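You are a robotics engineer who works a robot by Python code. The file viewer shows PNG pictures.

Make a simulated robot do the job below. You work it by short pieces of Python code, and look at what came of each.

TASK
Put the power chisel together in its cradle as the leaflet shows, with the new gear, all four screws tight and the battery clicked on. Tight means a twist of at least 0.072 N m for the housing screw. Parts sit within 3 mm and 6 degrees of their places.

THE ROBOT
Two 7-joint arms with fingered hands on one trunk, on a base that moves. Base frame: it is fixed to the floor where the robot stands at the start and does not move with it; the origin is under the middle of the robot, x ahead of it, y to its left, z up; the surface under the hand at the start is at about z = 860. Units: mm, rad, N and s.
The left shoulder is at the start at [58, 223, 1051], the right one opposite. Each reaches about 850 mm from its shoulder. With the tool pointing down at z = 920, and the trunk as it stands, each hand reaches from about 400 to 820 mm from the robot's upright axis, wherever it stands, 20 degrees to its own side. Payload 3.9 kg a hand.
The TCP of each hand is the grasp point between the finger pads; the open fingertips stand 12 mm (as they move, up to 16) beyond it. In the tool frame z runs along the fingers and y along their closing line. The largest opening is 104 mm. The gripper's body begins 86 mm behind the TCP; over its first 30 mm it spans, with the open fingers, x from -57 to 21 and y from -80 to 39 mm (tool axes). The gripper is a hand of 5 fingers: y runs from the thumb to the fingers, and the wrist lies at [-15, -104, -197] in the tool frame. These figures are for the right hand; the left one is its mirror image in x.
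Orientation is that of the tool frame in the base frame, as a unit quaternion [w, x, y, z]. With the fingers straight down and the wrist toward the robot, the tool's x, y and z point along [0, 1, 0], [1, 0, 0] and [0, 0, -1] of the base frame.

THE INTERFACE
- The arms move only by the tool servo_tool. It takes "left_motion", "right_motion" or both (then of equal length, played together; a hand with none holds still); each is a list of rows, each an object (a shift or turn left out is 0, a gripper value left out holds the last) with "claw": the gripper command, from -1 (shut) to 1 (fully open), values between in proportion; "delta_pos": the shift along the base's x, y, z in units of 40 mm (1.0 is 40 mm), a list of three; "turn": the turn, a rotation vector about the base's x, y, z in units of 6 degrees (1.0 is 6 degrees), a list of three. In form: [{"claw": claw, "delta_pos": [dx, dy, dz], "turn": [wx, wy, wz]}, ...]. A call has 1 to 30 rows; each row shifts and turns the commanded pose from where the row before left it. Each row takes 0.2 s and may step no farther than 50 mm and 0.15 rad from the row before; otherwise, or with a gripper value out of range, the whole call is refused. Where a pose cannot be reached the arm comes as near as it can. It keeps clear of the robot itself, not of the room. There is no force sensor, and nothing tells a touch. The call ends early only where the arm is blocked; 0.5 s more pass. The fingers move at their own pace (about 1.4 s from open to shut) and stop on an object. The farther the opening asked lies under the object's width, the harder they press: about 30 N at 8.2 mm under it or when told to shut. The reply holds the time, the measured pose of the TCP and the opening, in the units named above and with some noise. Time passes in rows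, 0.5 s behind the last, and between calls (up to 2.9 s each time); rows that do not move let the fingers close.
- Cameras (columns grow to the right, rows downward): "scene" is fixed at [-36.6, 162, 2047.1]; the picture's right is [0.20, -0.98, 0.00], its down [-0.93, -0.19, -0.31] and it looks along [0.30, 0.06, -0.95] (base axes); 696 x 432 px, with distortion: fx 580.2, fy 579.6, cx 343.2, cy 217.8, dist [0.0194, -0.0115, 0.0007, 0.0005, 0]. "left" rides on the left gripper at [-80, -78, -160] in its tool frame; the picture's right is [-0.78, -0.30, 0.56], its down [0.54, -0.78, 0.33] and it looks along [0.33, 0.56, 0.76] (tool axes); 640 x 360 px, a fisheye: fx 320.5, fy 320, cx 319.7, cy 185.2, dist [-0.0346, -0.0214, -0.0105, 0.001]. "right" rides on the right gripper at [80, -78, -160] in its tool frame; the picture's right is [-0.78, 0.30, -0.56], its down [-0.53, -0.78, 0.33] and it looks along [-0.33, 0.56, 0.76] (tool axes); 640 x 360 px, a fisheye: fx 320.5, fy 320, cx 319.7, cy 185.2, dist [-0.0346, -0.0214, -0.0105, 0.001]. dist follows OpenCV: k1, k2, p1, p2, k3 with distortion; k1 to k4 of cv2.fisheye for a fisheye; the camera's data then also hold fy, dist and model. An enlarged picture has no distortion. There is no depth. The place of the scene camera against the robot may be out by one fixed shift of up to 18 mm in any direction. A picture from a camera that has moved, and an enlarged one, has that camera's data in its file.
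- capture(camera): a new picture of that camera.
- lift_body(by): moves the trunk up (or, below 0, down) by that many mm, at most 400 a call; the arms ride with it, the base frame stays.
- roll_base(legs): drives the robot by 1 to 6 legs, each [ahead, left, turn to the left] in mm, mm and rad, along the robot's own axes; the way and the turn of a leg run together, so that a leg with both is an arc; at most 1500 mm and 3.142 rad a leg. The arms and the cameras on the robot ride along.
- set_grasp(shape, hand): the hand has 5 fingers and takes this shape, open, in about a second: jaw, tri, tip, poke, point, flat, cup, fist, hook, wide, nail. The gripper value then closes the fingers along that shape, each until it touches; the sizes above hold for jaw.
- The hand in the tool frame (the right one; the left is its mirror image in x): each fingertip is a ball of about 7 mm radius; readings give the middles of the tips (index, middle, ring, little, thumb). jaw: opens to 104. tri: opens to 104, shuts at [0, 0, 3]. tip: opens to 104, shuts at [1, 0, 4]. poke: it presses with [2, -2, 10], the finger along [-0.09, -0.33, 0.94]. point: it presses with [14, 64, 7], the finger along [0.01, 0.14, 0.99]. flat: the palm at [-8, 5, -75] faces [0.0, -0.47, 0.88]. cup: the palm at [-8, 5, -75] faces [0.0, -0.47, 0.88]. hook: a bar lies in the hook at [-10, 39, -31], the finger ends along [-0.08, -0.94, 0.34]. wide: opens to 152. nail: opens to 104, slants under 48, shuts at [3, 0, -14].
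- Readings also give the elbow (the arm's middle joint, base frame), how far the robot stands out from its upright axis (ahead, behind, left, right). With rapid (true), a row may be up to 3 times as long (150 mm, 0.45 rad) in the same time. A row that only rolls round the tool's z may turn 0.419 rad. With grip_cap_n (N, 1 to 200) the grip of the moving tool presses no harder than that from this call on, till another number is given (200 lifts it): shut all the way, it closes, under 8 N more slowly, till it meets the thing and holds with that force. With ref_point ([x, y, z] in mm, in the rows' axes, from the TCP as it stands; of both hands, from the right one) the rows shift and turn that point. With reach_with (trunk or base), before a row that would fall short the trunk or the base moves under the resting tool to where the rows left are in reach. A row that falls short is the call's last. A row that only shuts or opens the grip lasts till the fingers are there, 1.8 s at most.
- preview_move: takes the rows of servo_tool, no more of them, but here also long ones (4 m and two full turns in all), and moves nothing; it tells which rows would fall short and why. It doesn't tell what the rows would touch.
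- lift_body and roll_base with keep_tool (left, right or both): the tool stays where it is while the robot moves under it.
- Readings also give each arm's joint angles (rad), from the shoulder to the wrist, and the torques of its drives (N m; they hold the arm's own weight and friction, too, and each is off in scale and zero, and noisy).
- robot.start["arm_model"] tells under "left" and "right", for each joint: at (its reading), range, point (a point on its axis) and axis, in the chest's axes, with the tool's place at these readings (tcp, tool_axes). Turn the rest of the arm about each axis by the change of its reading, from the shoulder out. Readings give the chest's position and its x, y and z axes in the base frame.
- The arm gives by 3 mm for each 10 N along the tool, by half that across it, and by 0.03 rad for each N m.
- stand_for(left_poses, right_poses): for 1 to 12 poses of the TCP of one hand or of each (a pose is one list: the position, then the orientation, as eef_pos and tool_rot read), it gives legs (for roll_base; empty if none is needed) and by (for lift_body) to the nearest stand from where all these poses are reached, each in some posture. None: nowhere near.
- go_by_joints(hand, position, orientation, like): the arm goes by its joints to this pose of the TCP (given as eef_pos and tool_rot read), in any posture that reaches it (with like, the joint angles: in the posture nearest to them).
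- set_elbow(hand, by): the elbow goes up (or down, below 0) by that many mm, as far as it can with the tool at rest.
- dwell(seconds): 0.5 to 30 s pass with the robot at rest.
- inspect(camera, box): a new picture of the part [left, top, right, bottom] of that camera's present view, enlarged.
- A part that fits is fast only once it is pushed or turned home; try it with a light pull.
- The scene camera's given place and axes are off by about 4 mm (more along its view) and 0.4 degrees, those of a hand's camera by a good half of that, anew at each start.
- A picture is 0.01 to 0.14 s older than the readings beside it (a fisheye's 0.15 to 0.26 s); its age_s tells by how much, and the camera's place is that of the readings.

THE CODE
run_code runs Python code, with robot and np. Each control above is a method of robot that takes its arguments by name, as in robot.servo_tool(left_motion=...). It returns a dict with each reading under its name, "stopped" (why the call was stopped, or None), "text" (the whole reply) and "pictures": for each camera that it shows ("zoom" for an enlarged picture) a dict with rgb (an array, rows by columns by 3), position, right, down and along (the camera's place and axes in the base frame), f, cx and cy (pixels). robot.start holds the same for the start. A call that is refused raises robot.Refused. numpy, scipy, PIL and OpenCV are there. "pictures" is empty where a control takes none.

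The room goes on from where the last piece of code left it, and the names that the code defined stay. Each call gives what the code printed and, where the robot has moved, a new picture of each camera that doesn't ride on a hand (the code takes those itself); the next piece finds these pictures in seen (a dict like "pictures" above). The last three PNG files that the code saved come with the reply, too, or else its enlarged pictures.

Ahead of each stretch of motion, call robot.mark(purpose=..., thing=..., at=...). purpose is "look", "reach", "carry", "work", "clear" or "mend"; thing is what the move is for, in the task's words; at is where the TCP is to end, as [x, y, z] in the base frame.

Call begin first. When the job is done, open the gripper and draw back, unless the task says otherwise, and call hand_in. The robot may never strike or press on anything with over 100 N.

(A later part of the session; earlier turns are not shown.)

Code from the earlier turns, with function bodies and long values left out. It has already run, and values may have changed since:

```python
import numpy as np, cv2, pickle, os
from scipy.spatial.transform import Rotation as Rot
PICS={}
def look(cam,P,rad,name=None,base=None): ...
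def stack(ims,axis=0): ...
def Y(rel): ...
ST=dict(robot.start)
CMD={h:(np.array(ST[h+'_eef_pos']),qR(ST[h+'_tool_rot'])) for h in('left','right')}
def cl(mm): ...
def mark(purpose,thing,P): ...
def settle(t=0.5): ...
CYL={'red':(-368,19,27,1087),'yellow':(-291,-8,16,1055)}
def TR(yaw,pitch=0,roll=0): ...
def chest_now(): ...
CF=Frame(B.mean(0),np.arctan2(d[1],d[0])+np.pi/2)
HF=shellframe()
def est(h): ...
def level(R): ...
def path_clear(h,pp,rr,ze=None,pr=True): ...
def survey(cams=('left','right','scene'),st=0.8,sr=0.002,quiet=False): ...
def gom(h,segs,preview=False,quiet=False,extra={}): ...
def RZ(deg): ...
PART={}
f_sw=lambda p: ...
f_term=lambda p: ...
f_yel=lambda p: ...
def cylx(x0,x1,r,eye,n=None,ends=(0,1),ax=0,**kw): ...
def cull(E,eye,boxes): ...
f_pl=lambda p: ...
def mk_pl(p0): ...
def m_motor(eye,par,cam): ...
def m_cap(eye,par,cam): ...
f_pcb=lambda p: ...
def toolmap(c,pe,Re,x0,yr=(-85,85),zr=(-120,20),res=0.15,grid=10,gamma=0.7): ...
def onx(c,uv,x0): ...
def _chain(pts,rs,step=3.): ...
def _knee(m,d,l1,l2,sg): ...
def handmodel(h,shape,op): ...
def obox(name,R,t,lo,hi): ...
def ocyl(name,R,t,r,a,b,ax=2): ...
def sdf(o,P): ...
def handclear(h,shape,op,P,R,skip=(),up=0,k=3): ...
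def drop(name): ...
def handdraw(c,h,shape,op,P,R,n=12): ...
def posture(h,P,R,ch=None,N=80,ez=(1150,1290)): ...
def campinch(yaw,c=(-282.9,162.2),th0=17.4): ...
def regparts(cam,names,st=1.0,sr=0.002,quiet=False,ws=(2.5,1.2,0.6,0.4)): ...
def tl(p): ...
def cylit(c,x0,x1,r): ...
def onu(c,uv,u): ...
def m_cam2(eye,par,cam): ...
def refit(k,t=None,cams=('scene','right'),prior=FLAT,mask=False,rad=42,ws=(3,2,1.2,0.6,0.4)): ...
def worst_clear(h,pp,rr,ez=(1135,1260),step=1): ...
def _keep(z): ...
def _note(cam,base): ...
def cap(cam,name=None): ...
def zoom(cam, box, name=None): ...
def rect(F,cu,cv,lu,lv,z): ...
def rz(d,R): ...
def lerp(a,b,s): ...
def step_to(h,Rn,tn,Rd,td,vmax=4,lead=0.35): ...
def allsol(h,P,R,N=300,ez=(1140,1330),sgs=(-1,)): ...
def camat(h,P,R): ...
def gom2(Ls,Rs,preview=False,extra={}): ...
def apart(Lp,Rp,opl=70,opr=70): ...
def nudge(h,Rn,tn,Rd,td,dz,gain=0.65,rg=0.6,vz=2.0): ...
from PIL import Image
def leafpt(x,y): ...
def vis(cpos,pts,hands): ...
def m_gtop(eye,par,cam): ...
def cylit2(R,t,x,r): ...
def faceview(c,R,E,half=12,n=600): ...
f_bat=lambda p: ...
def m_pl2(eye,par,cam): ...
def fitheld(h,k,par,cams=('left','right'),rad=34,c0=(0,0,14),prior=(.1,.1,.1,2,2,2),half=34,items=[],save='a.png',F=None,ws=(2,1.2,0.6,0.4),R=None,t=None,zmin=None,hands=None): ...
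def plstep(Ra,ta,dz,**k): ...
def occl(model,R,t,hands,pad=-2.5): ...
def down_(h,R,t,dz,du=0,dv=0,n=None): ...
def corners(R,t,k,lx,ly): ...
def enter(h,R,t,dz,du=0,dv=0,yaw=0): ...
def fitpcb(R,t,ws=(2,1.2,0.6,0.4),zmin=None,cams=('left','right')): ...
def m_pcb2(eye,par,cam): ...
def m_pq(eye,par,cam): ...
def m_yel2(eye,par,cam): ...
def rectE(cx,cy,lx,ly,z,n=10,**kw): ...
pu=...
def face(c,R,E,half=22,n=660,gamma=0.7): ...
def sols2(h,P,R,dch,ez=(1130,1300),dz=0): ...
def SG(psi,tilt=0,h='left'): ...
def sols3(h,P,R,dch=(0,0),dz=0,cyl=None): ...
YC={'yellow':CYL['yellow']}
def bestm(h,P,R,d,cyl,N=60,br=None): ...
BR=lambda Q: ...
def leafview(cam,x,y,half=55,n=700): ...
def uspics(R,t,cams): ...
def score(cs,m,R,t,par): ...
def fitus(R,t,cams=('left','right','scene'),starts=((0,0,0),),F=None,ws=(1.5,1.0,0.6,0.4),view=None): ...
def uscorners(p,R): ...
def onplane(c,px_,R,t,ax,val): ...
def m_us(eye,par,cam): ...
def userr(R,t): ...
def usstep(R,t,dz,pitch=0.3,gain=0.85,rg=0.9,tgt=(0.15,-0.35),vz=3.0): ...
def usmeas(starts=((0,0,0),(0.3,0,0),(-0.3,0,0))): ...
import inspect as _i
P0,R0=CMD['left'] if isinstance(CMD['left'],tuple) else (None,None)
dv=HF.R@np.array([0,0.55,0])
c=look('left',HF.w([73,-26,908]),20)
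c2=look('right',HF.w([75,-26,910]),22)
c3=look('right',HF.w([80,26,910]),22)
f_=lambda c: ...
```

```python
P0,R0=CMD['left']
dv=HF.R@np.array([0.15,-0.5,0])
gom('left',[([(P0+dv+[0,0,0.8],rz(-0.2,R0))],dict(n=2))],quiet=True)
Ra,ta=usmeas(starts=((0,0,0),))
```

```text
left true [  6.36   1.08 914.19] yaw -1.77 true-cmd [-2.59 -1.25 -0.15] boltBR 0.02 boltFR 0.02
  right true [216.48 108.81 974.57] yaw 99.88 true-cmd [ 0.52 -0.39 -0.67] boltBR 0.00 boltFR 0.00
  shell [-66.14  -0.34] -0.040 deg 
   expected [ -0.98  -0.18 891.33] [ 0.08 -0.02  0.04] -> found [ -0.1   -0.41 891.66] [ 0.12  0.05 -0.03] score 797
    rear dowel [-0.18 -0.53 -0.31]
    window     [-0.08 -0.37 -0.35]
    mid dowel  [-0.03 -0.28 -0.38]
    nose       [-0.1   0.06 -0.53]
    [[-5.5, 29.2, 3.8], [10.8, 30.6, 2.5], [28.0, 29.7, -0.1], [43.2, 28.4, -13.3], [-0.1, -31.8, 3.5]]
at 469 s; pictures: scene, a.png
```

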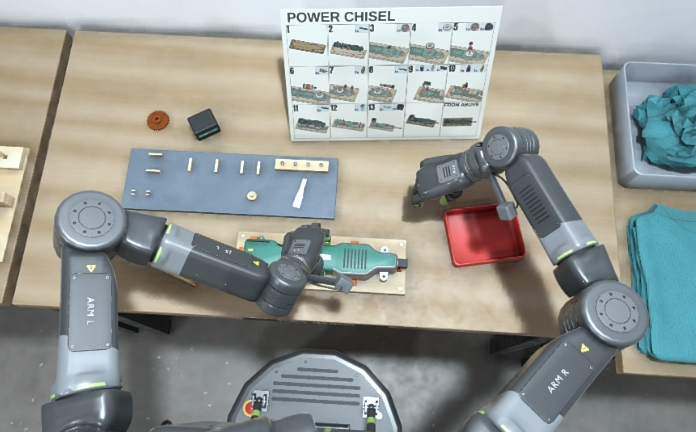

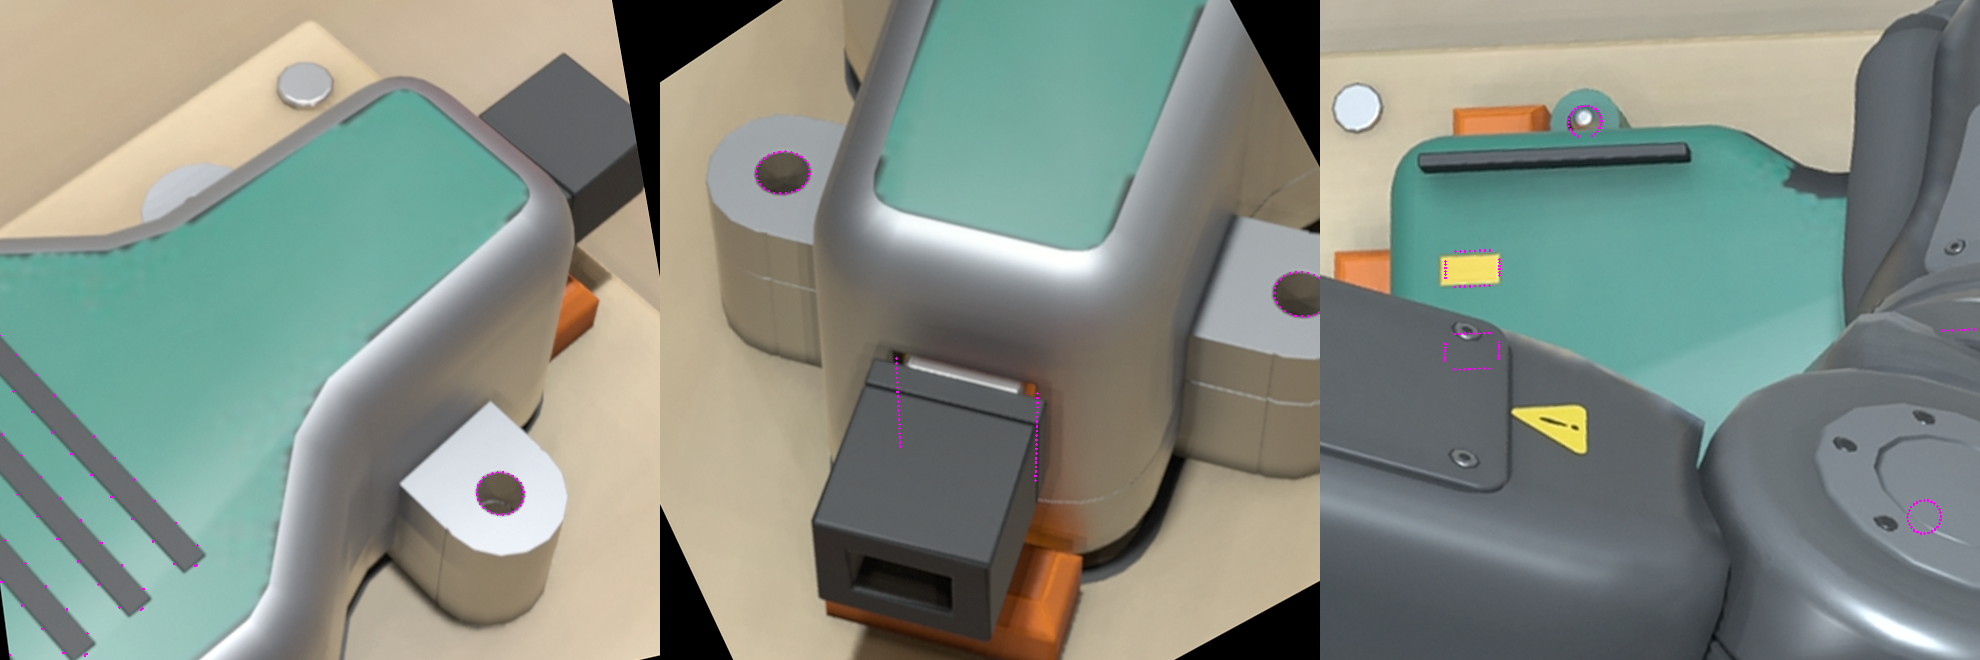

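```python
mark('clear','upper shell',CF.w([7,1,915]))
P0,R0=CMD['left']
gom('left',[([(P0,R0)],dict(n=1,claw=cl(56))),([(P0+[0,0,1.0],R0)],dict(n=2,claw=cl(70)))],quiet=True)
settle(); survey()
Rb,tb=fitus(Ra,ta,ws=(2,1.2,0.6,0.4),view=(('left',195,40),('right',215,32),('scene',-45,55))); userr(Rb,tb); print(ST['left_fingertips'],ST['left_opening'])
```

```text
left true [  6.35   0.65 914.67] yaw -1.72 true-cmd [-2.6  -1.68 -0.67] boltBR 0.01 boltFR 0.00
  right true [216.44 108.81 974.56] yaw 99.88 true-cmd [ 0.48 -0.39 -0.68] boltBR 0.00 boltFR 0.00
  shell [-66.14  -0.34] -0.040 deg 
   expected [ -0.1   -0.41 891.66] [ 0.12  0.05 -0.03] -> found [ -0.06  -0.46 891.69] [ 0.13  0.05 -0.06] score 808
    rear dowel [-0.15 -0.59 -0.31]
    window     [-0.04 -0.39 -0.32]
    mid dowel  [ 0.01 -0.31 -0.33]
    nose       [-0.06  0.06 -0.51]
[[-6.2, 41.9, 3.9], [12.0, 41.3, 4.1], [28.2, 42.1, -0.4], [42.1, 43.4, -12.9], [-0.4, -43.3, 2.3]] 71.7
at 471 s; pictures: scene, a.png
```

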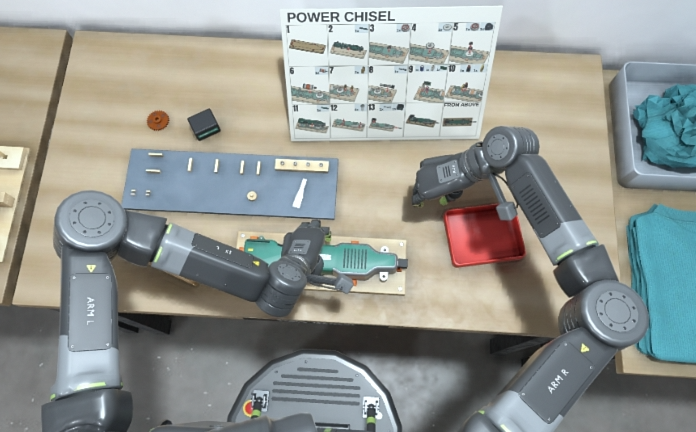

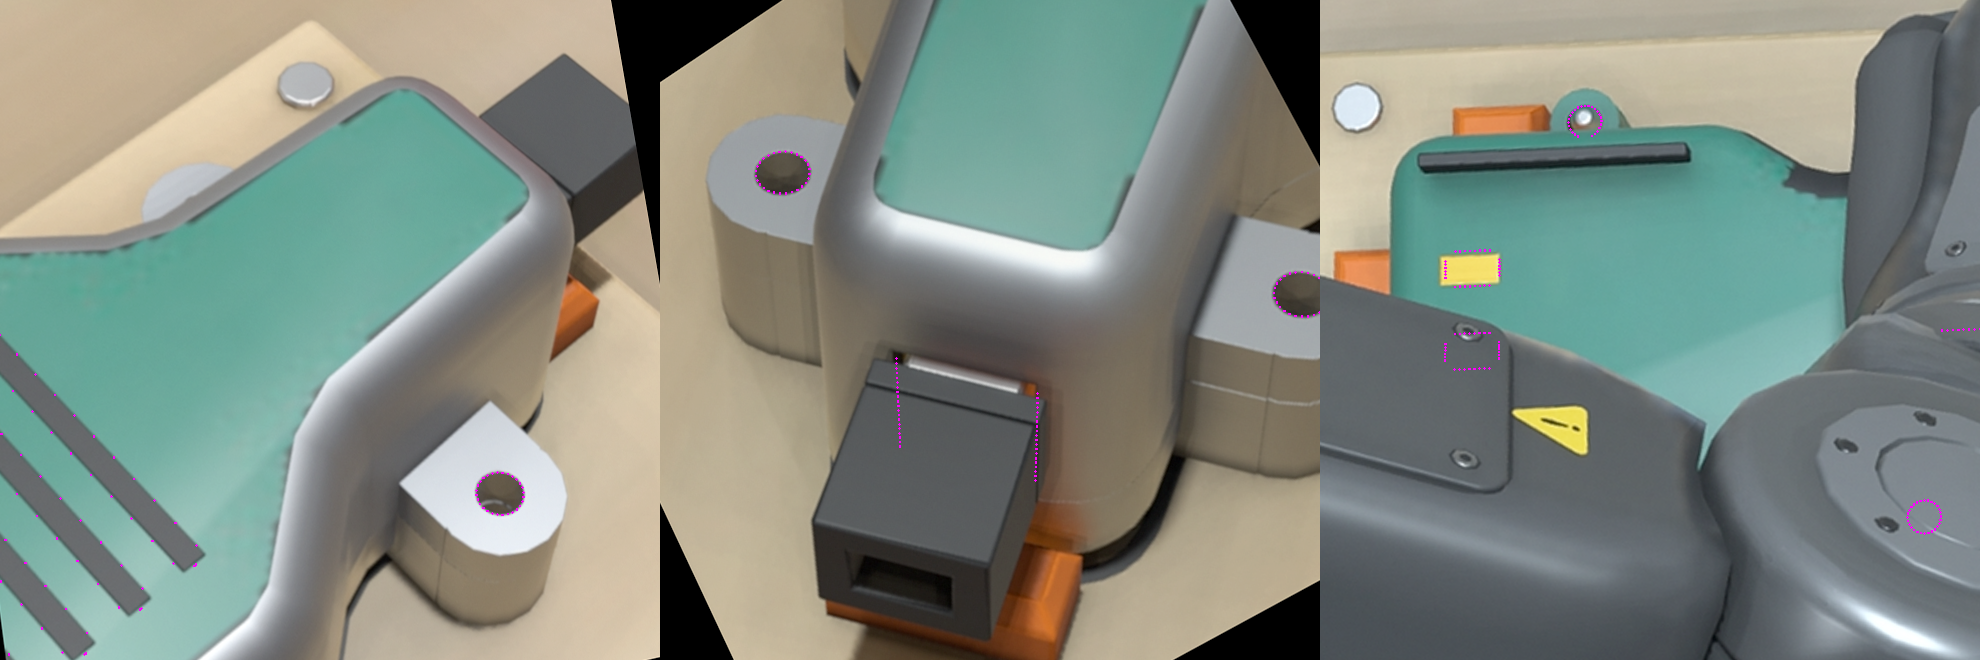

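```python
US=(Rb.copy(),tb.copy()); PART['us_seated']=US
print([k for k in PICS.keys()][-80:])
f_=lambda c,n=640: Image.fromarray(c['rgb']).resize((int(n*c['rgb'].shape[1]/c['rgb'].shape[0]),n))
stack([f_(PICS[k]) for k in ('L50drv','L50drvlo','R60drv')],1).save('a.png')
stack([f_(PICS[k]) for k in ('Sdrv','L7d','L61scr')],1).save('b.png')
import inspect as _i
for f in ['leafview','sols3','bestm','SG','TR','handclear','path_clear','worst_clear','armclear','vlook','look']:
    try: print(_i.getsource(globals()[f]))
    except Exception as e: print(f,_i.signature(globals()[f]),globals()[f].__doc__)
```

```text
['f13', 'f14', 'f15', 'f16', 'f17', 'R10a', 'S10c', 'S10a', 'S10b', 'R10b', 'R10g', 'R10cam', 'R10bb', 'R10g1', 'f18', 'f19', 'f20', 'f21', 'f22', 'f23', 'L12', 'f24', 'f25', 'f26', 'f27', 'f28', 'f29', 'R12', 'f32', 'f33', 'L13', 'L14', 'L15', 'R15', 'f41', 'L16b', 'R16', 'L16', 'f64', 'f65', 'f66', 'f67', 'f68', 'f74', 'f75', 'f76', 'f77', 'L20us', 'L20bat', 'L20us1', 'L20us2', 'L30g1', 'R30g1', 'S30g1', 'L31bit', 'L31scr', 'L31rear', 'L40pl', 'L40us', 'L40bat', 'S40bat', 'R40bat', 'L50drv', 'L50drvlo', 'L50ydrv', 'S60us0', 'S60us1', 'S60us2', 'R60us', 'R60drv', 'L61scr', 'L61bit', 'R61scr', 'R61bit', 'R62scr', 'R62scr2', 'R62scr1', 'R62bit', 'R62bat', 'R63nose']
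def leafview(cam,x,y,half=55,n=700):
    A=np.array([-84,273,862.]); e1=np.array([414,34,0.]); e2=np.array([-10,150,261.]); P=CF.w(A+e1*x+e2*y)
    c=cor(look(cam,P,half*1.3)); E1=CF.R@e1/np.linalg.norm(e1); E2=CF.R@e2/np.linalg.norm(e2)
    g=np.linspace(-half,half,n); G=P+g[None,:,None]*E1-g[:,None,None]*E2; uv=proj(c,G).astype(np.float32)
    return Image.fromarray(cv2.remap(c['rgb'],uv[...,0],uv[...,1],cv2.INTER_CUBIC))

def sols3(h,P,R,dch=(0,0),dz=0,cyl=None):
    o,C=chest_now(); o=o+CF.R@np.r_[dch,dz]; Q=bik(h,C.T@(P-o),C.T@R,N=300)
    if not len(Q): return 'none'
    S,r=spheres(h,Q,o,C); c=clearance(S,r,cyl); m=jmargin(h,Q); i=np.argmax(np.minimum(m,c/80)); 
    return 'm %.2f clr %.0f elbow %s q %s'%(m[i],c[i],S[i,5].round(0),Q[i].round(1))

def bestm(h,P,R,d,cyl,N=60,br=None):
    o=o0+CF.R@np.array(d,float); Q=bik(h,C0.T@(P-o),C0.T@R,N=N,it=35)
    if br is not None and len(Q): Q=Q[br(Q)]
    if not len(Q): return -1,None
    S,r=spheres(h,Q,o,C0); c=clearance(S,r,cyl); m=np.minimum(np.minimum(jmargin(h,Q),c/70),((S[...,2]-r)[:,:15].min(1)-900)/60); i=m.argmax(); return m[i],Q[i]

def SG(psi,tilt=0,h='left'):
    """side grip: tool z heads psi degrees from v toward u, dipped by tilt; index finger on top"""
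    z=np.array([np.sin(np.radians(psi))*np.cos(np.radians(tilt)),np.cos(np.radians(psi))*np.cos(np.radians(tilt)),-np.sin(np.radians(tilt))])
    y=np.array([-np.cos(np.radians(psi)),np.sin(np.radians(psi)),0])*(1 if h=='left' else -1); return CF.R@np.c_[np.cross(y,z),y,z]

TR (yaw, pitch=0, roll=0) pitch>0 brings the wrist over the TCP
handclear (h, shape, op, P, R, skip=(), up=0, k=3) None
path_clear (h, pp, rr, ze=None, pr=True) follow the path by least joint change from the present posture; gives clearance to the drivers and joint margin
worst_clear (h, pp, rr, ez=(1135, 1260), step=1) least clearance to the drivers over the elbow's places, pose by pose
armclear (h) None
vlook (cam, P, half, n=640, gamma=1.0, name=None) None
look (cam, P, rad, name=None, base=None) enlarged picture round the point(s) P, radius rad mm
at 471 s; pictures: a.png
```

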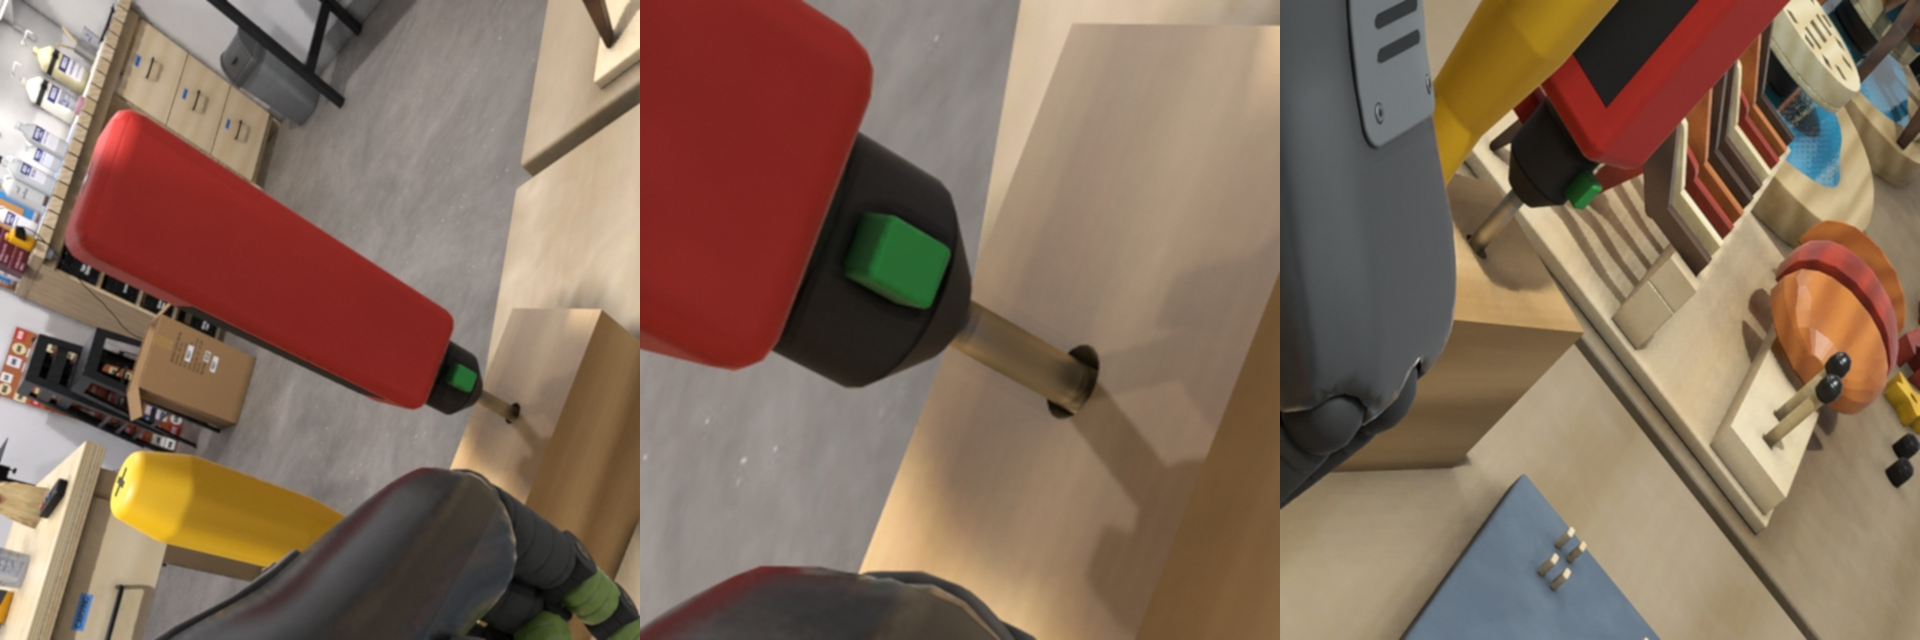

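```python
print([(k,PICS[k]['rgb'].shape) for k in ('Sdrv','L7d','L61scr','R62scr','R62scr1')])
stack([f_(PICS[k],600) for k in ('Sdrv','L7d','L61scr')],1).save('a.png')
stack([leafview('scene',x,0.17,half=48,n=600) for x in (0.32,0.51,0.70)],1).save('c.png')
```

```text
[('Sdrv', (434, 696, 3)), ('L7d', (640, 640, 3)), ('L61scr', (640, 640, 3)), ('R62scr', (640, 640, 3)), ('R62scr1', (640, 640, 3))]
at 471 s; pictures: c.png
```

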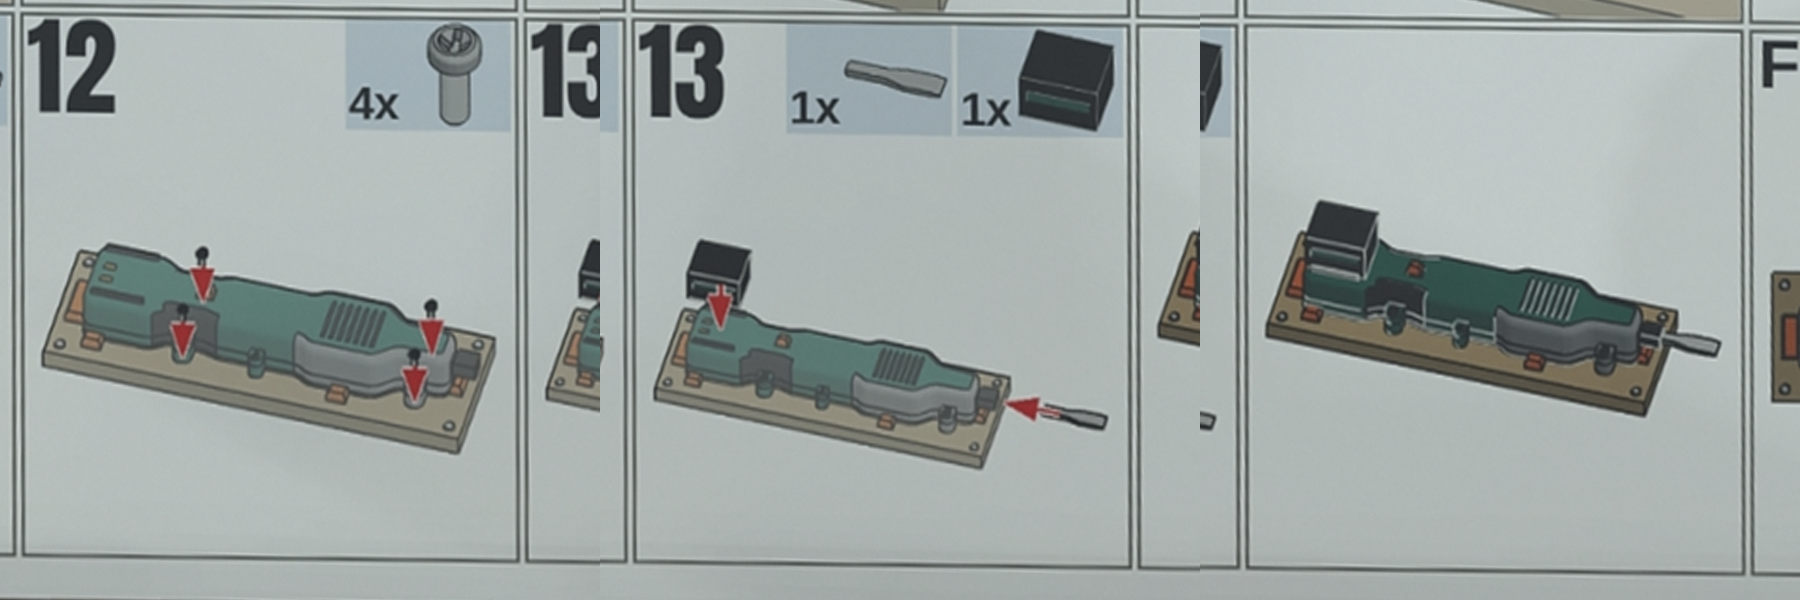

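```python
stack([f_(PICS[k],520) for k in ('Sdrv','L7d','L61scr')],1).save('a.png')
stack([f_(PICS[k],620) for k in ('R62scr','R62scr1','R62scr2')],1).save('b.png')
```

```text
at 471 s; pictures: a.png, b.png
```

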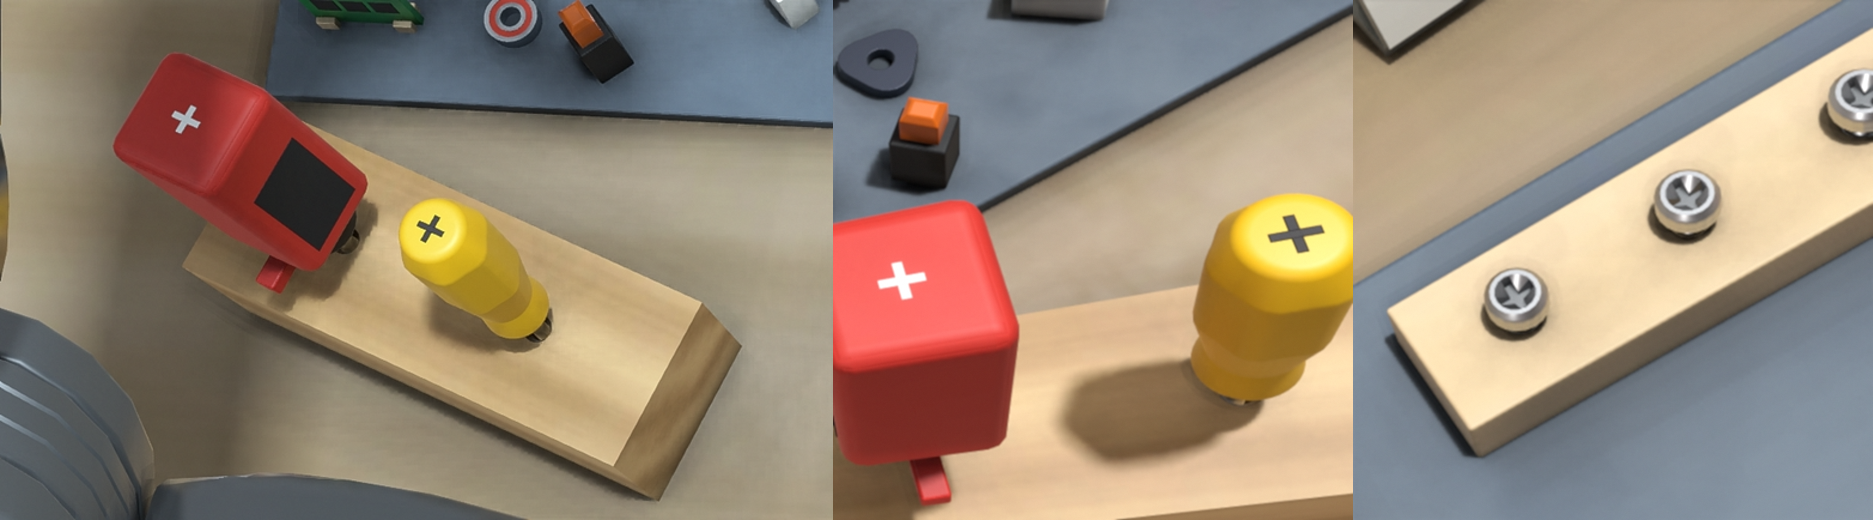

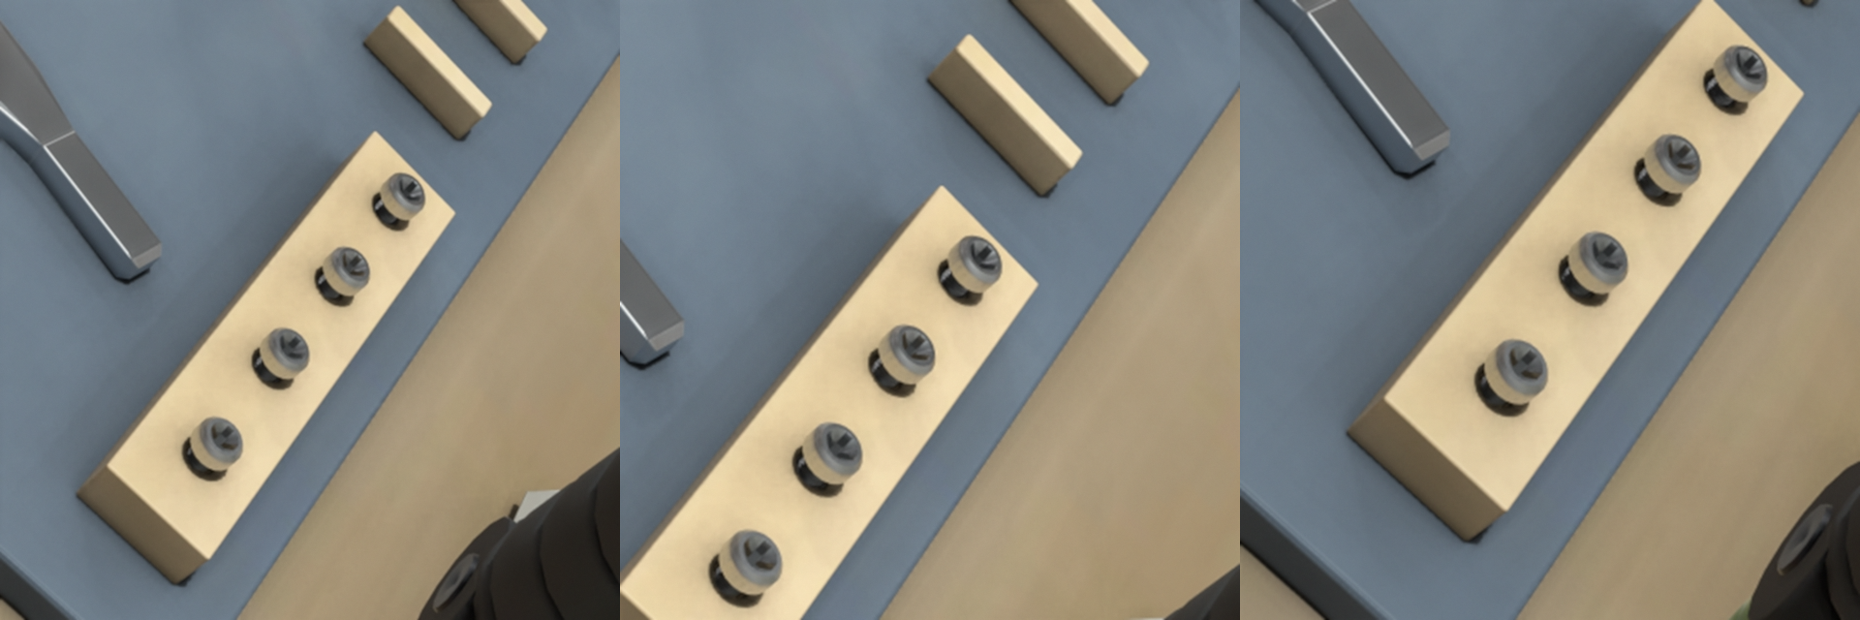

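```python
print(CYL, YC)
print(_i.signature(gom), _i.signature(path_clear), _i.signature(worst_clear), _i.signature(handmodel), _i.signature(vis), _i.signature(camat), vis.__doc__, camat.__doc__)
o0,C0=chest_now()
HOL4={'hn':HF.w([0,-32.07,900.3]),'hf':HF.w([0,32.07,900.3]),'nn':HF.w([197.38,-27.58,900.3]),'nf':HF.w([197.38,27.58,900.3])}
for roll in (-10,0,10,20):
    print('roll',roll)
    for z in (1035,1120): print('  stand',z,sols3('left',CF.w([-361,14,z]),TR(-21,0,roll),cyl=YC))
    for nm,P,yaws in (('scr0',CF.w([-97,212,1050]),(-40,-21,0,20)),('scr3',CF.w([-13,212,1050]),(-40,-21,0,20)),('hn',HOL4['hn']+[0,0,170],(-60,-40,-21,0)),('nf',HOL4['nf']+[0,0,170],(-60,-40,-21,0))):
        print('  ',nm,[ (y,round(float(bestm('left',P,TR(y,0,roll),(0,0,0),YC)[0]),2)) for y in yaws])
```

```text
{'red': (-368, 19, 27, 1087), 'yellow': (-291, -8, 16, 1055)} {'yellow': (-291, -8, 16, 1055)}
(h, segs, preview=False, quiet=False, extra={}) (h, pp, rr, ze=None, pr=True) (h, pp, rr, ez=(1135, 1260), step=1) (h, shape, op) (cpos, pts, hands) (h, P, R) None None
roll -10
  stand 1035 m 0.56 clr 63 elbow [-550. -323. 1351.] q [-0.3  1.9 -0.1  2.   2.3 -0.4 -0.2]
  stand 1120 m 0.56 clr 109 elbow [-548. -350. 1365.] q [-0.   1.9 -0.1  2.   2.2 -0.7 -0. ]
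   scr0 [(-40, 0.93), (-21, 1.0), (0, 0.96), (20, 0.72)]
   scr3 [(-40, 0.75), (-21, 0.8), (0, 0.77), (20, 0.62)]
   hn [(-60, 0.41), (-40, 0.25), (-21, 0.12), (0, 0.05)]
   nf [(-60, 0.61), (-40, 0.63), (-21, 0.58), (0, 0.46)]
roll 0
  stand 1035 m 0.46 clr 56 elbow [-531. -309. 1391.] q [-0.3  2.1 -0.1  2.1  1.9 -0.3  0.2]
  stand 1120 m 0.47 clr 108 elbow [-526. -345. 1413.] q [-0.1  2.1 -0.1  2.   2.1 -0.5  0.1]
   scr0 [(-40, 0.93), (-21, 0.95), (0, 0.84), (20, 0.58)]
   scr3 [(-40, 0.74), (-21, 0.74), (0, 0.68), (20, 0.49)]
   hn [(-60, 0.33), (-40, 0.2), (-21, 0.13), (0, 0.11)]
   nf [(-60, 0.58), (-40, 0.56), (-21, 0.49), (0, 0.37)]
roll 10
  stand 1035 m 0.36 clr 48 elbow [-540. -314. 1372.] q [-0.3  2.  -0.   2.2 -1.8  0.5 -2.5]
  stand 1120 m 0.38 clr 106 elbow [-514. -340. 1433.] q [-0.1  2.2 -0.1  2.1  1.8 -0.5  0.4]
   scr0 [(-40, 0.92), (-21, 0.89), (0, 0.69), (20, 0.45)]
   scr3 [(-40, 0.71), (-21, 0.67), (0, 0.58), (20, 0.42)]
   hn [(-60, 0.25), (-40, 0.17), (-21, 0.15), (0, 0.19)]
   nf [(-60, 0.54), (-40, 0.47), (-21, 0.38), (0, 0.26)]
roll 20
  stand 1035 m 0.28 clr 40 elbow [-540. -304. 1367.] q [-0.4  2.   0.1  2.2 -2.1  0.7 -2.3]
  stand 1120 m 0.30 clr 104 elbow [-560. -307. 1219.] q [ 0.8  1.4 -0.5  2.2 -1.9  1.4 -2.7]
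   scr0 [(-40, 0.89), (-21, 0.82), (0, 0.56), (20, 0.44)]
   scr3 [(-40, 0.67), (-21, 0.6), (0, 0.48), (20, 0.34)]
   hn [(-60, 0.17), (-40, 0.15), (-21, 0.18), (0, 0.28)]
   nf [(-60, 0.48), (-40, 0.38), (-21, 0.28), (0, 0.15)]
at 471 s; pictures: none, as the robot has not moved
```

```python
for roll in (0,10):
  for d in ((0,0,0),(0,-70,0),(0,-120,0),(60,-70,0),(-60,-70,0),(0,-70,-80)):
    out=[]
    for nm,P,yaws in (('st',CF.w([-361,14,1040]),(-21,)),('st^',CF.w([-361,14,1120]),(-21,)),('scr0',CF.w([-97,212,1050]),(-21,)),('scr3',CF.w([-13,212,1050]),(-21,)),('hn',HOL4['hn']+[0,0,160],(-50,-21)),('hn^',HOL4['hn']+[0,0,210],(-50,-21)),('nf',HOL4['nf']+[0,0,160],(-50,-21)),('nn',HOL4['nn']+[0,0,160],(-50,-21))):
        out.append(nm+' '+'/'.join('%.2f'%bestm('left',P,TR(y,0,roll),d,YC,N=50)[0] for y in yaws))
    print(roll,d,' | '.join(out))
am=robot.start['arm_model']['left']; print([j['range'] for j in am['joints']] if 'joints' in am else am)
```

```text
0 (0, 0, 0) st 0.45 | st^ 0.47 | scr0 0.92 | scr3 0.74 | hn 0.26/0.13 | hn^ 0.27/0.14 | nf 0.57/0.49 | nn 0.58/0.45
0 (0, -70, 0) st 0.70 | st^ 0.71 | scr0 0.76 | scr3 0.56 | hn 0.52/0.37 | hn^ 0.53/0.38 | nf 0.52/0.47 | nn 0.56/0.49
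0 (0, -120, 0) st 0.83 | st^ 0.91 | scr0 0.46 | scr3 -1.00 | hn 0.72/0.55 | hn^ 0.71/0.57 | nf 0.44/0.43 | nn 0.52/0.47
0 (60, -70, 0) st 0.83 | st^ 0.85 | scr0 0.88 | scr3 0.70 | hn 0.50/0.32 | hn^ 0.51/0.34 | nf 0.66/0.65 | nn 0.72/0.62
0 (-60, -70, 0) st 0.59 | st^ 0.61 | scr0 0.61 | scr3 0.38 | hn 0.58/0.45 | hn^ 0.59/0.46 | nf 0.34/0.29 | nn 0.39/0.30
0 (0, -70, -80) st 0.71 | st^ 0.72 | scr0 0.75 | scr3 0.55 | hn 0.55/0.40 | hn^ 0.60/0.46 | nf 0.51/0.46 | nn 0.57/0.49
10 (0, 0, 0) st 0.36 | st^ 0.38 | scr0 0.84 | scr3 0.67 | hn 0.20/0.15 | hn^ 0.22/0.17 | nf 0.51/0.38 | nn 0.50/0.34
10 (0, -70, 0) st 0.60 | st^ 0.62 | scr0 0.72 | scr3 0.50 | hn 0.45/0.38 | hn^ 0.47/0.39 | nf 0.47/0.38 | nn 0.51/0.39
10 (0, -120, 0) st 0.72 | st^ 0.82 | scr0 0.50 | scr3 -1.00 | hn 0.65/0.56 | hn^ 0.66/0.55 | nf 0.40/0.34 | nn 0.48/0.38
10 (60, -70, 0) st 0.72 | st^ 0.74 | scr0 0.82 | scr3 0.66 | hn 0.41/0.31 | hn^ 0.43/0.33 | nf 0.62/0.56 | nn 0.69/0.53
10 (-60, -70, 0) st 0.52 | st^ 0.54 | scr0 0.57 | scr3 0.30 | hn 0.53/0.46 | hn^ 0.54/0.45 | nf 0.29/0.18 | nn 0.32/0.20
10 (0, -70, -80) st 0.62 | st^ 0.65 | scr0 0.71 | scr3 0.49 | hn 0.49/0.42 | hn^ 0.54/0.48 | nf 0.47/0.37 | nn 0.51/0.39
{'at': [0.33859, 1.82474, 0.7477, 1.50535, 1.78512, -1.83836, 0.10926], 'range': [[-1.15192, 2.96706], [-0.40143, 2.56563], [-2.56563, 2.56563], [0.03491, 2.51327], [-2.86234, 2.86234], [-2.00713, 2.00713], [-3.00197, 3.00197]], 'point': [[38.9, 151.1, 0.9], [38.9, 220.6, 1.0], [30.6, 315.6, 24.5], [20.8, 534.0, 96.6], [63.6, 543.0, 185.3], [159.4, 520.6, 365.8], [199.4, 520.8, 328.1]], 'axis': [[0.0004, -1.0, -0.0023], [0.943, -0.0004, 0.3329], [0.084, -0.9673, -0.2391], [0.8774, 0.1856, -0.4425], [-0.4659, 0.109, -0.8781], [-0.0746, -0.9937, -0.0838], [-0.7272, -0.0033, 0.6865]], 'slides': [False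, False, False, False, False, False, False], 'tcp': [295.4, 506.4, 188.8], 'tool_axes': [[-0.0003, 1.0, 0.0045], [0.9859, -0.0005, 0.1676], [0.1676, 0.0045, -0.9858]]}
at 471 s; pictures: none, as the robot has not moved
```

```python
P0,R0=CMD['left']
Rg=TR(-21,0,0); DRV0=CF.w([-369,17,0])
Pg=np.r_[DRV0[:2],1112]-Rg@np.array([10.5,0,0])
segs=[([(P0+[0,0,45],R0),(CF.w([-25,2,1030]),TR(-8,0,-10)),(CF.w([-150,8,1115]),TR(-18,0,-6)),(CF.w([-300,13,1135]),TR(-21,0,-1)),(Pg,Rg)],dict(vmax=42))]
r_=gom('left',segs,preview=True); print(r_ if not isinstance(r_,dict) else r_['text'][:800])
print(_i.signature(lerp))
```

```text
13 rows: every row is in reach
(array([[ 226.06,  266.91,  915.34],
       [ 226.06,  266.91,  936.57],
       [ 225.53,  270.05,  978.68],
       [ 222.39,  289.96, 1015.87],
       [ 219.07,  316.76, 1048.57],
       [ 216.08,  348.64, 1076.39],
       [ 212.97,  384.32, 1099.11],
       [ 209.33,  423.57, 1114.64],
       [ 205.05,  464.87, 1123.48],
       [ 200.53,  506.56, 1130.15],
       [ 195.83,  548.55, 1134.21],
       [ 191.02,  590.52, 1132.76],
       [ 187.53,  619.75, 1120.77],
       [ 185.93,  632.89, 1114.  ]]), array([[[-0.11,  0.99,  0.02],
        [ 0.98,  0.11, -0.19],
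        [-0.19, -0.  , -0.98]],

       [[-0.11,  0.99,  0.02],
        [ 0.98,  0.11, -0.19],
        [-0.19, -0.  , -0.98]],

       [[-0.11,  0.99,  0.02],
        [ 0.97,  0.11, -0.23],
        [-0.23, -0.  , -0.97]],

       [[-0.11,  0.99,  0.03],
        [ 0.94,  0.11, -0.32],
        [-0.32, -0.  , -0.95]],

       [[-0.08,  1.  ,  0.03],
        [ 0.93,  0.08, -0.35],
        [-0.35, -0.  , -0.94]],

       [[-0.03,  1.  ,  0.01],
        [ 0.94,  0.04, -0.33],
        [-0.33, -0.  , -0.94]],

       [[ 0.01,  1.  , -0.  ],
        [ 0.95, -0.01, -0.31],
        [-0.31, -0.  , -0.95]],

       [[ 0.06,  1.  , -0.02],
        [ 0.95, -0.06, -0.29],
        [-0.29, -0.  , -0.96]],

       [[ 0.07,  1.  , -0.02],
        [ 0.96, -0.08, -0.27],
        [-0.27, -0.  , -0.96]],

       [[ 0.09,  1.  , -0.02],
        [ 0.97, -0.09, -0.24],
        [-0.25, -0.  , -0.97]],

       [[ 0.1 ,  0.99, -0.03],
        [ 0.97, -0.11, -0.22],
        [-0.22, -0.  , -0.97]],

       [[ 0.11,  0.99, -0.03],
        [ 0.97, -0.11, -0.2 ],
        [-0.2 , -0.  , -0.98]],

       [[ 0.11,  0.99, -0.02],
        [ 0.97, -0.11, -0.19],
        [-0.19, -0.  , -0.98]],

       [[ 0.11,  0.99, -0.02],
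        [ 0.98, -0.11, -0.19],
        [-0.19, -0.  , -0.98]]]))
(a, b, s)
at 471 s; pictures: scene
```

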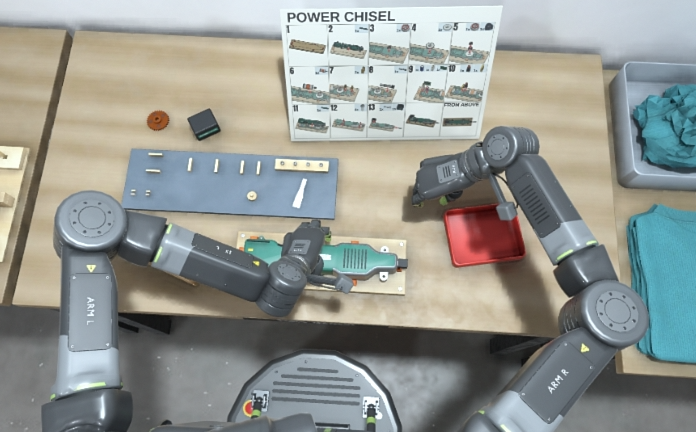

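```python
import types,dis
for nm in ('R0','P0','dv','c','c2','c3','c4','f_','f','Rb','tb','US','Rg','Pg','segs','r_','am','out','d','roll','z','P','yaws','nm','Pt','Rt'):
    us_=[k for k,v in list(globals().items()) if isinstance(v,types.FunctionType) and any(i.opname=='LOAD_GLOBAL' and i.argval==nm for i in dis.get_instructions(v))]
    if us_: print(nm,us_)
for fn in (TR,Y): 
    print(fn.__name__,[ (i.opname,i.argval) for i in dis.get_instructions(fn) if i.opname.startswith('LOAD') or i.opname=='BINARY_OP'])
print(CF.R, CF.w([0,0,0]))
```

```text
R0 ['down']
Rg ['m_cam2']
TR [('LOAD_GLOBAL', 'Y'), ('LOAD_FAST', 'yaw'), ('LOAD_GLOBAL', 'Rot'), ('LOAD_ATTR', 'from_rotvec'), ('LOAD_GLOBAL', 'np'), ('LOAD_ATTR', 'radians'), ('LOAD_FAST', 'pitch'), ('LOAD_CONST', 0), ('LOAD_CONST', 0), ('LOAD_ATTR', 'as_matrix'), ('BINARY_OP', 4), ('LOAD_GLOBAL', 'Rot'), ('LOAD_ATTR', 'from_rotvec'), ('LOAD_CONST', 0), ('LOAD_GLOBAL', 'np'), ('LOAD_ATTR', 'radians'), ('LOAD_FAST', 'roll'), ('LOAD_CONST', 0), ('LOAD_ATTR', 'as_matrix'), ('BINARY_OP', 4)]
Y [('LOAD_GLOBAL', 'down'), ('LOAD_FAST', 'rel'), ('LOAD_GLOBAL', 'np'), ('LOAD_ATTR', 'degrees'), ('LOAD_GLOBAL', 'CF'), ('LOAD_ATTR', 'ang'), ('BINARY_OP', 0)]
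[[ 0.14  0.99  0.  ]
 [-0.99  0.14  0.  ]
 [ 0.    0.    1.  ]] [222.48 275.44   0.  ]
at 471 s; pictures: none, as the robot has not moved
```

```python
R0=np.array([[0,1,0],[1,0,0],[0,0,-1.]])
print(np.degrees(Rot.from_matrix(Y(100)@CMD['right'][1].T).as_rotvec()), np.degrees(Rot.from_matrix(TR(-2,0,-12)@CMD['left'][1].T).as_rotvec()))
ALLG=set()
for k,v in list(globals().items()):
    if isinstance(v,types.FunctionType):
        st=[v.__code__]
        while st:
            co=st.pop(); ALLG|={i.argval for i in dis.get_instructions(co) if i.opname=='LOAD_GLOBAL'}; st+=[x for x in co.co_consts if isinstance(x,types.CodeType)]
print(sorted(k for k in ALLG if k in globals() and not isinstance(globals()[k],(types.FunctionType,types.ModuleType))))
for roll in (-10,0,10):
  for d in ((0,0,0),(30,-70,0)):
    out=[]
    for nm,P,yaws in (('st',CF.w([-361,14,1040]),(-21,)),('st^',CF.w([-361,14,1120]),(-21,)),('scr0',CF.w([-97,212,1050]),(-21,)),('scr3',CF.w([-13,212,1050]),(-21,)),('hn',HOL4['hn']+[0,0,160],(-70,-50,-21)),('hn^',HOL4['hn']+[0,0,210],(-50,-21)),('nf',HOL4['nf']+[0,0,160],(-50,-21)),('nn',HOL4['nn']+[0,0,160],(-50,-21))):
        out.append(nm+' '+'/'.join('%.2f'%bestm('left',P,TR(y,0,roll),d,YC,N=50)[0] for y in yaws))
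    print(roll,d,' | '.join(out))
```

```text
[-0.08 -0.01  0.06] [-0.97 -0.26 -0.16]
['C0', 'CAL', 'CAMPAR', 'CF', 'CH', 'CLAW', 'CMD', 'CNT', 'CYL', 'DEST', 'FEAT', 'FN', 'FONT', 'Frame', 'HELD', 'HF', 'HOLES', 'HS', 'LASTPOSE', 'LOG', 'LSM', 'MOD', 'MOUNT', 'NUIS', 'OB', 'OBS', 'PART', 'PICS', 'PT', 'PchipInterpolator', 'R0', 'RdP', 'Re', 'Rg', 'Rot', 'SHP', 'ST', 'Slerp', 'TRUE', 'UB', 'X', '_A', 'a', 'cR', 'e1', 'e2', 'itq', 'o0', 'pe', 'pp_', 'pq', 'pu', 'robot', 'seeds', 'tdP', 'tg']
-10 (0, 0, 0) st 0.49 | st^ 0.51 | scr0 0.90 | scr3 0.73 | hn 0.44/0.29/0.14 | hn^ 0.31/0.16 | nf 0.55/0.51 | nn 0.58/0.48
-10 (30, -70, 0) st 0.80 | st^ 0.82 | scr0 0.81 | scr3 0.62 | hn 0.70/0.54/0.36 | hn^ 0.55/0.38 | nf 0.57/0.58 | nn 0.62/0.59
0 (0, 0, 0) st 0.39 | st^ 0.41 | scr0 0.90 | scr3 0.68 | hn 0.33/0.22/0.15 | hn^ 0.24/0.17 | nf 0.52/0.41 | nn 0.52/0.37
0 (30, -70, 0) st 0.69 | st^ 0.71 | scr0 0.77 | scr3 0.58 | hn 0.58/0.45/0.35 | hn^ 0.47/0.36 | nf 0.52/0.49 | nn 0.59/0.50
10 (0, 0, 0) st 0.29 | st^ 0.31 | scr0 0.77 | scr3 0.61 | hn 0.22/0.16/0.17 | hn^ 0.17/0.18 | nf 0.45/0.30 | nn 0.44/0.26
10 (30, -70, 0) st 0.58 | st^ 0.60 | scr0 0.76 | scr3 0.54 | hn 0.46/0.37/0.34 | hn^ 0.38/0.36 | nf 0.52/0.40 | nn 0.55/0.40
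at 471 s; pictures: none, as the robot has not moved
```

```python
def prevposes(h,poses):
    Pc,Rc=CMD[h]; rows=[]
    for P,R in poses:
        rows.append(dict(delta_pos=list(map(float,(P-Pc)/40)),turn=list(map(float,np.degrees(Rot.from_matrix(R@Rc.T).as_rotvec())/6)))); Pc,Rc=P,R
    print(robot.preview_move(**{h+'_motion':rows})['text'][:1200])
Pq,Rq=CMD['left']
for roll in (0,-5):
  prevposes('left',[(Pq+[0,0,50],Rq),(CF.w([-150,8,1115]),TR(-18,0,roll)),(CF.w([-360,14,1120]),TR(-21,0,roll)),(CF.w([-360,14,1040]),TR(-21,0,roll)),(CF.w([-360,14,1120]),TR(-21,0,roll)),(CF.w([-90,210,1100]),TR(-21,0,roll)),(CF.w([-90,210,1040]),TR(-21,0,roll)),(CF.w([-90,210,1110]),TR(-21,0,roll)),
    (HOL4['hn']+[5,-8,210],TR(-60,0,roll)),(HOL4['hn']+[5,-8,150],TR(-60,0,roll)),(HOL4['hn']+[5,-8,210],TR(-60,0,roll)),(HOL4['hn']+[5,-8,210],TR(-40,0,roll)),(HOL4['nf']+[5,-8,210],TR(-30,0,roll)),(HOL4['nf']+[5,-8,150],TR(-30,0,roll))])
```

```text
every row is in reach
left fingertips at the last pose, as now bent (base frame): [[306.0, 122.0, 1046.0], [313.0, 138.0, 1046.0], [319.0, 154.0, 1050.0], [325.0, 166.0, 1063.0], [230.0, 159.0, 1047.0]]
every row is in reach
left fingertips at the last pose, as now bent (base frame): [[306.0, 122.0, 1046.0], [313.0, 137.0, 1045.0], [319.0, 153.0, 1047.0], [326.0, 167.0, 1059.0], [230.0, 159.0, 1047.0]]
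at 471 s; pictures: scene
```

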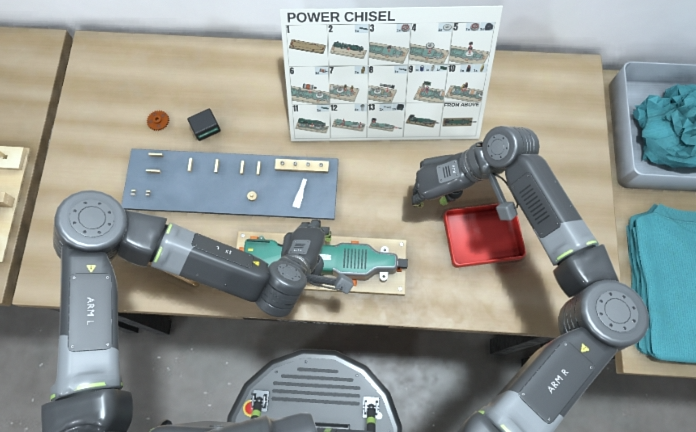

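```python
Pq,Rq=CMD['left']
RD=TR(-21,0,0)
Pg=np.r_[DRV0[:2],1112]-RD@np.array([10.5,0,0])
segs=[([(Pq+[0,0,45],Rq),(CF.w([-15,4,1030]),TR(-12,0,-12)),(CF.w([-130,14,1118]),TR(-32,0,-8)),(CF.w([-290,15,1140]),TR(-27,0,-2)),(Pg,RD)],dict(vmax=42))]
pp,rr=gom('left',segs,preview=True)
path_clear('left',pp,rr); print(worst_clear('left',pp,rr,ez=(1170,1400)))
print(CF.l(pp).round(0))
```

```text
14 rows: every row is in reach
clr [ 92. 104. 130. 159. 182. 170. 159. 144. 127. 115. 102.  86.  66.  48.  40.] 
margin [0.48 0.45 0.39 0.34 0.31 0.29 0.3  0.32 0.32 0.32 0.34 0.36 0.38 0.39 0.39] 
elbow z [1228. 1242. 1270. 1299. 1324. 1343. 1353. 1352. 1345. 1335. 1322. 1307. 1290. 1277. 1271.] 
q end [ 2.2   1.51 -2.03  2.12  1.53 -1.06  0.27]
worst clr [ 55.  77.  61.  90.  71.  83. 102. 127. 127. 115. 102.  86.  66.  48.  40.]
[ 55.15  77.15  60.94  90.02  70.69  82.82 101.96 126.54 127.34 115.5  101.72  85.54  65.97  47.89  40.27]
[[   9.    2.  915.]
 [   9.    2.  935.]
 [   7.    2.  975.]
 [  -6.    3. 1013.]
 [ -27.    5. 1047.]
 [ -55.    8. 1076.]
 [ -87.   11. 1099.]
 [-123.   14. 1116.]
 [-162.   15. 1125.]
 [-202.   16. 1133.]
 [-241.   16. 1138.]
 [-281.   15. 1140.]
 [-320.   14. 1133.]
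 [-347.   14. 1119.]
 [-359.   13. 1112.]]
at 471 s; pictures: scene
```

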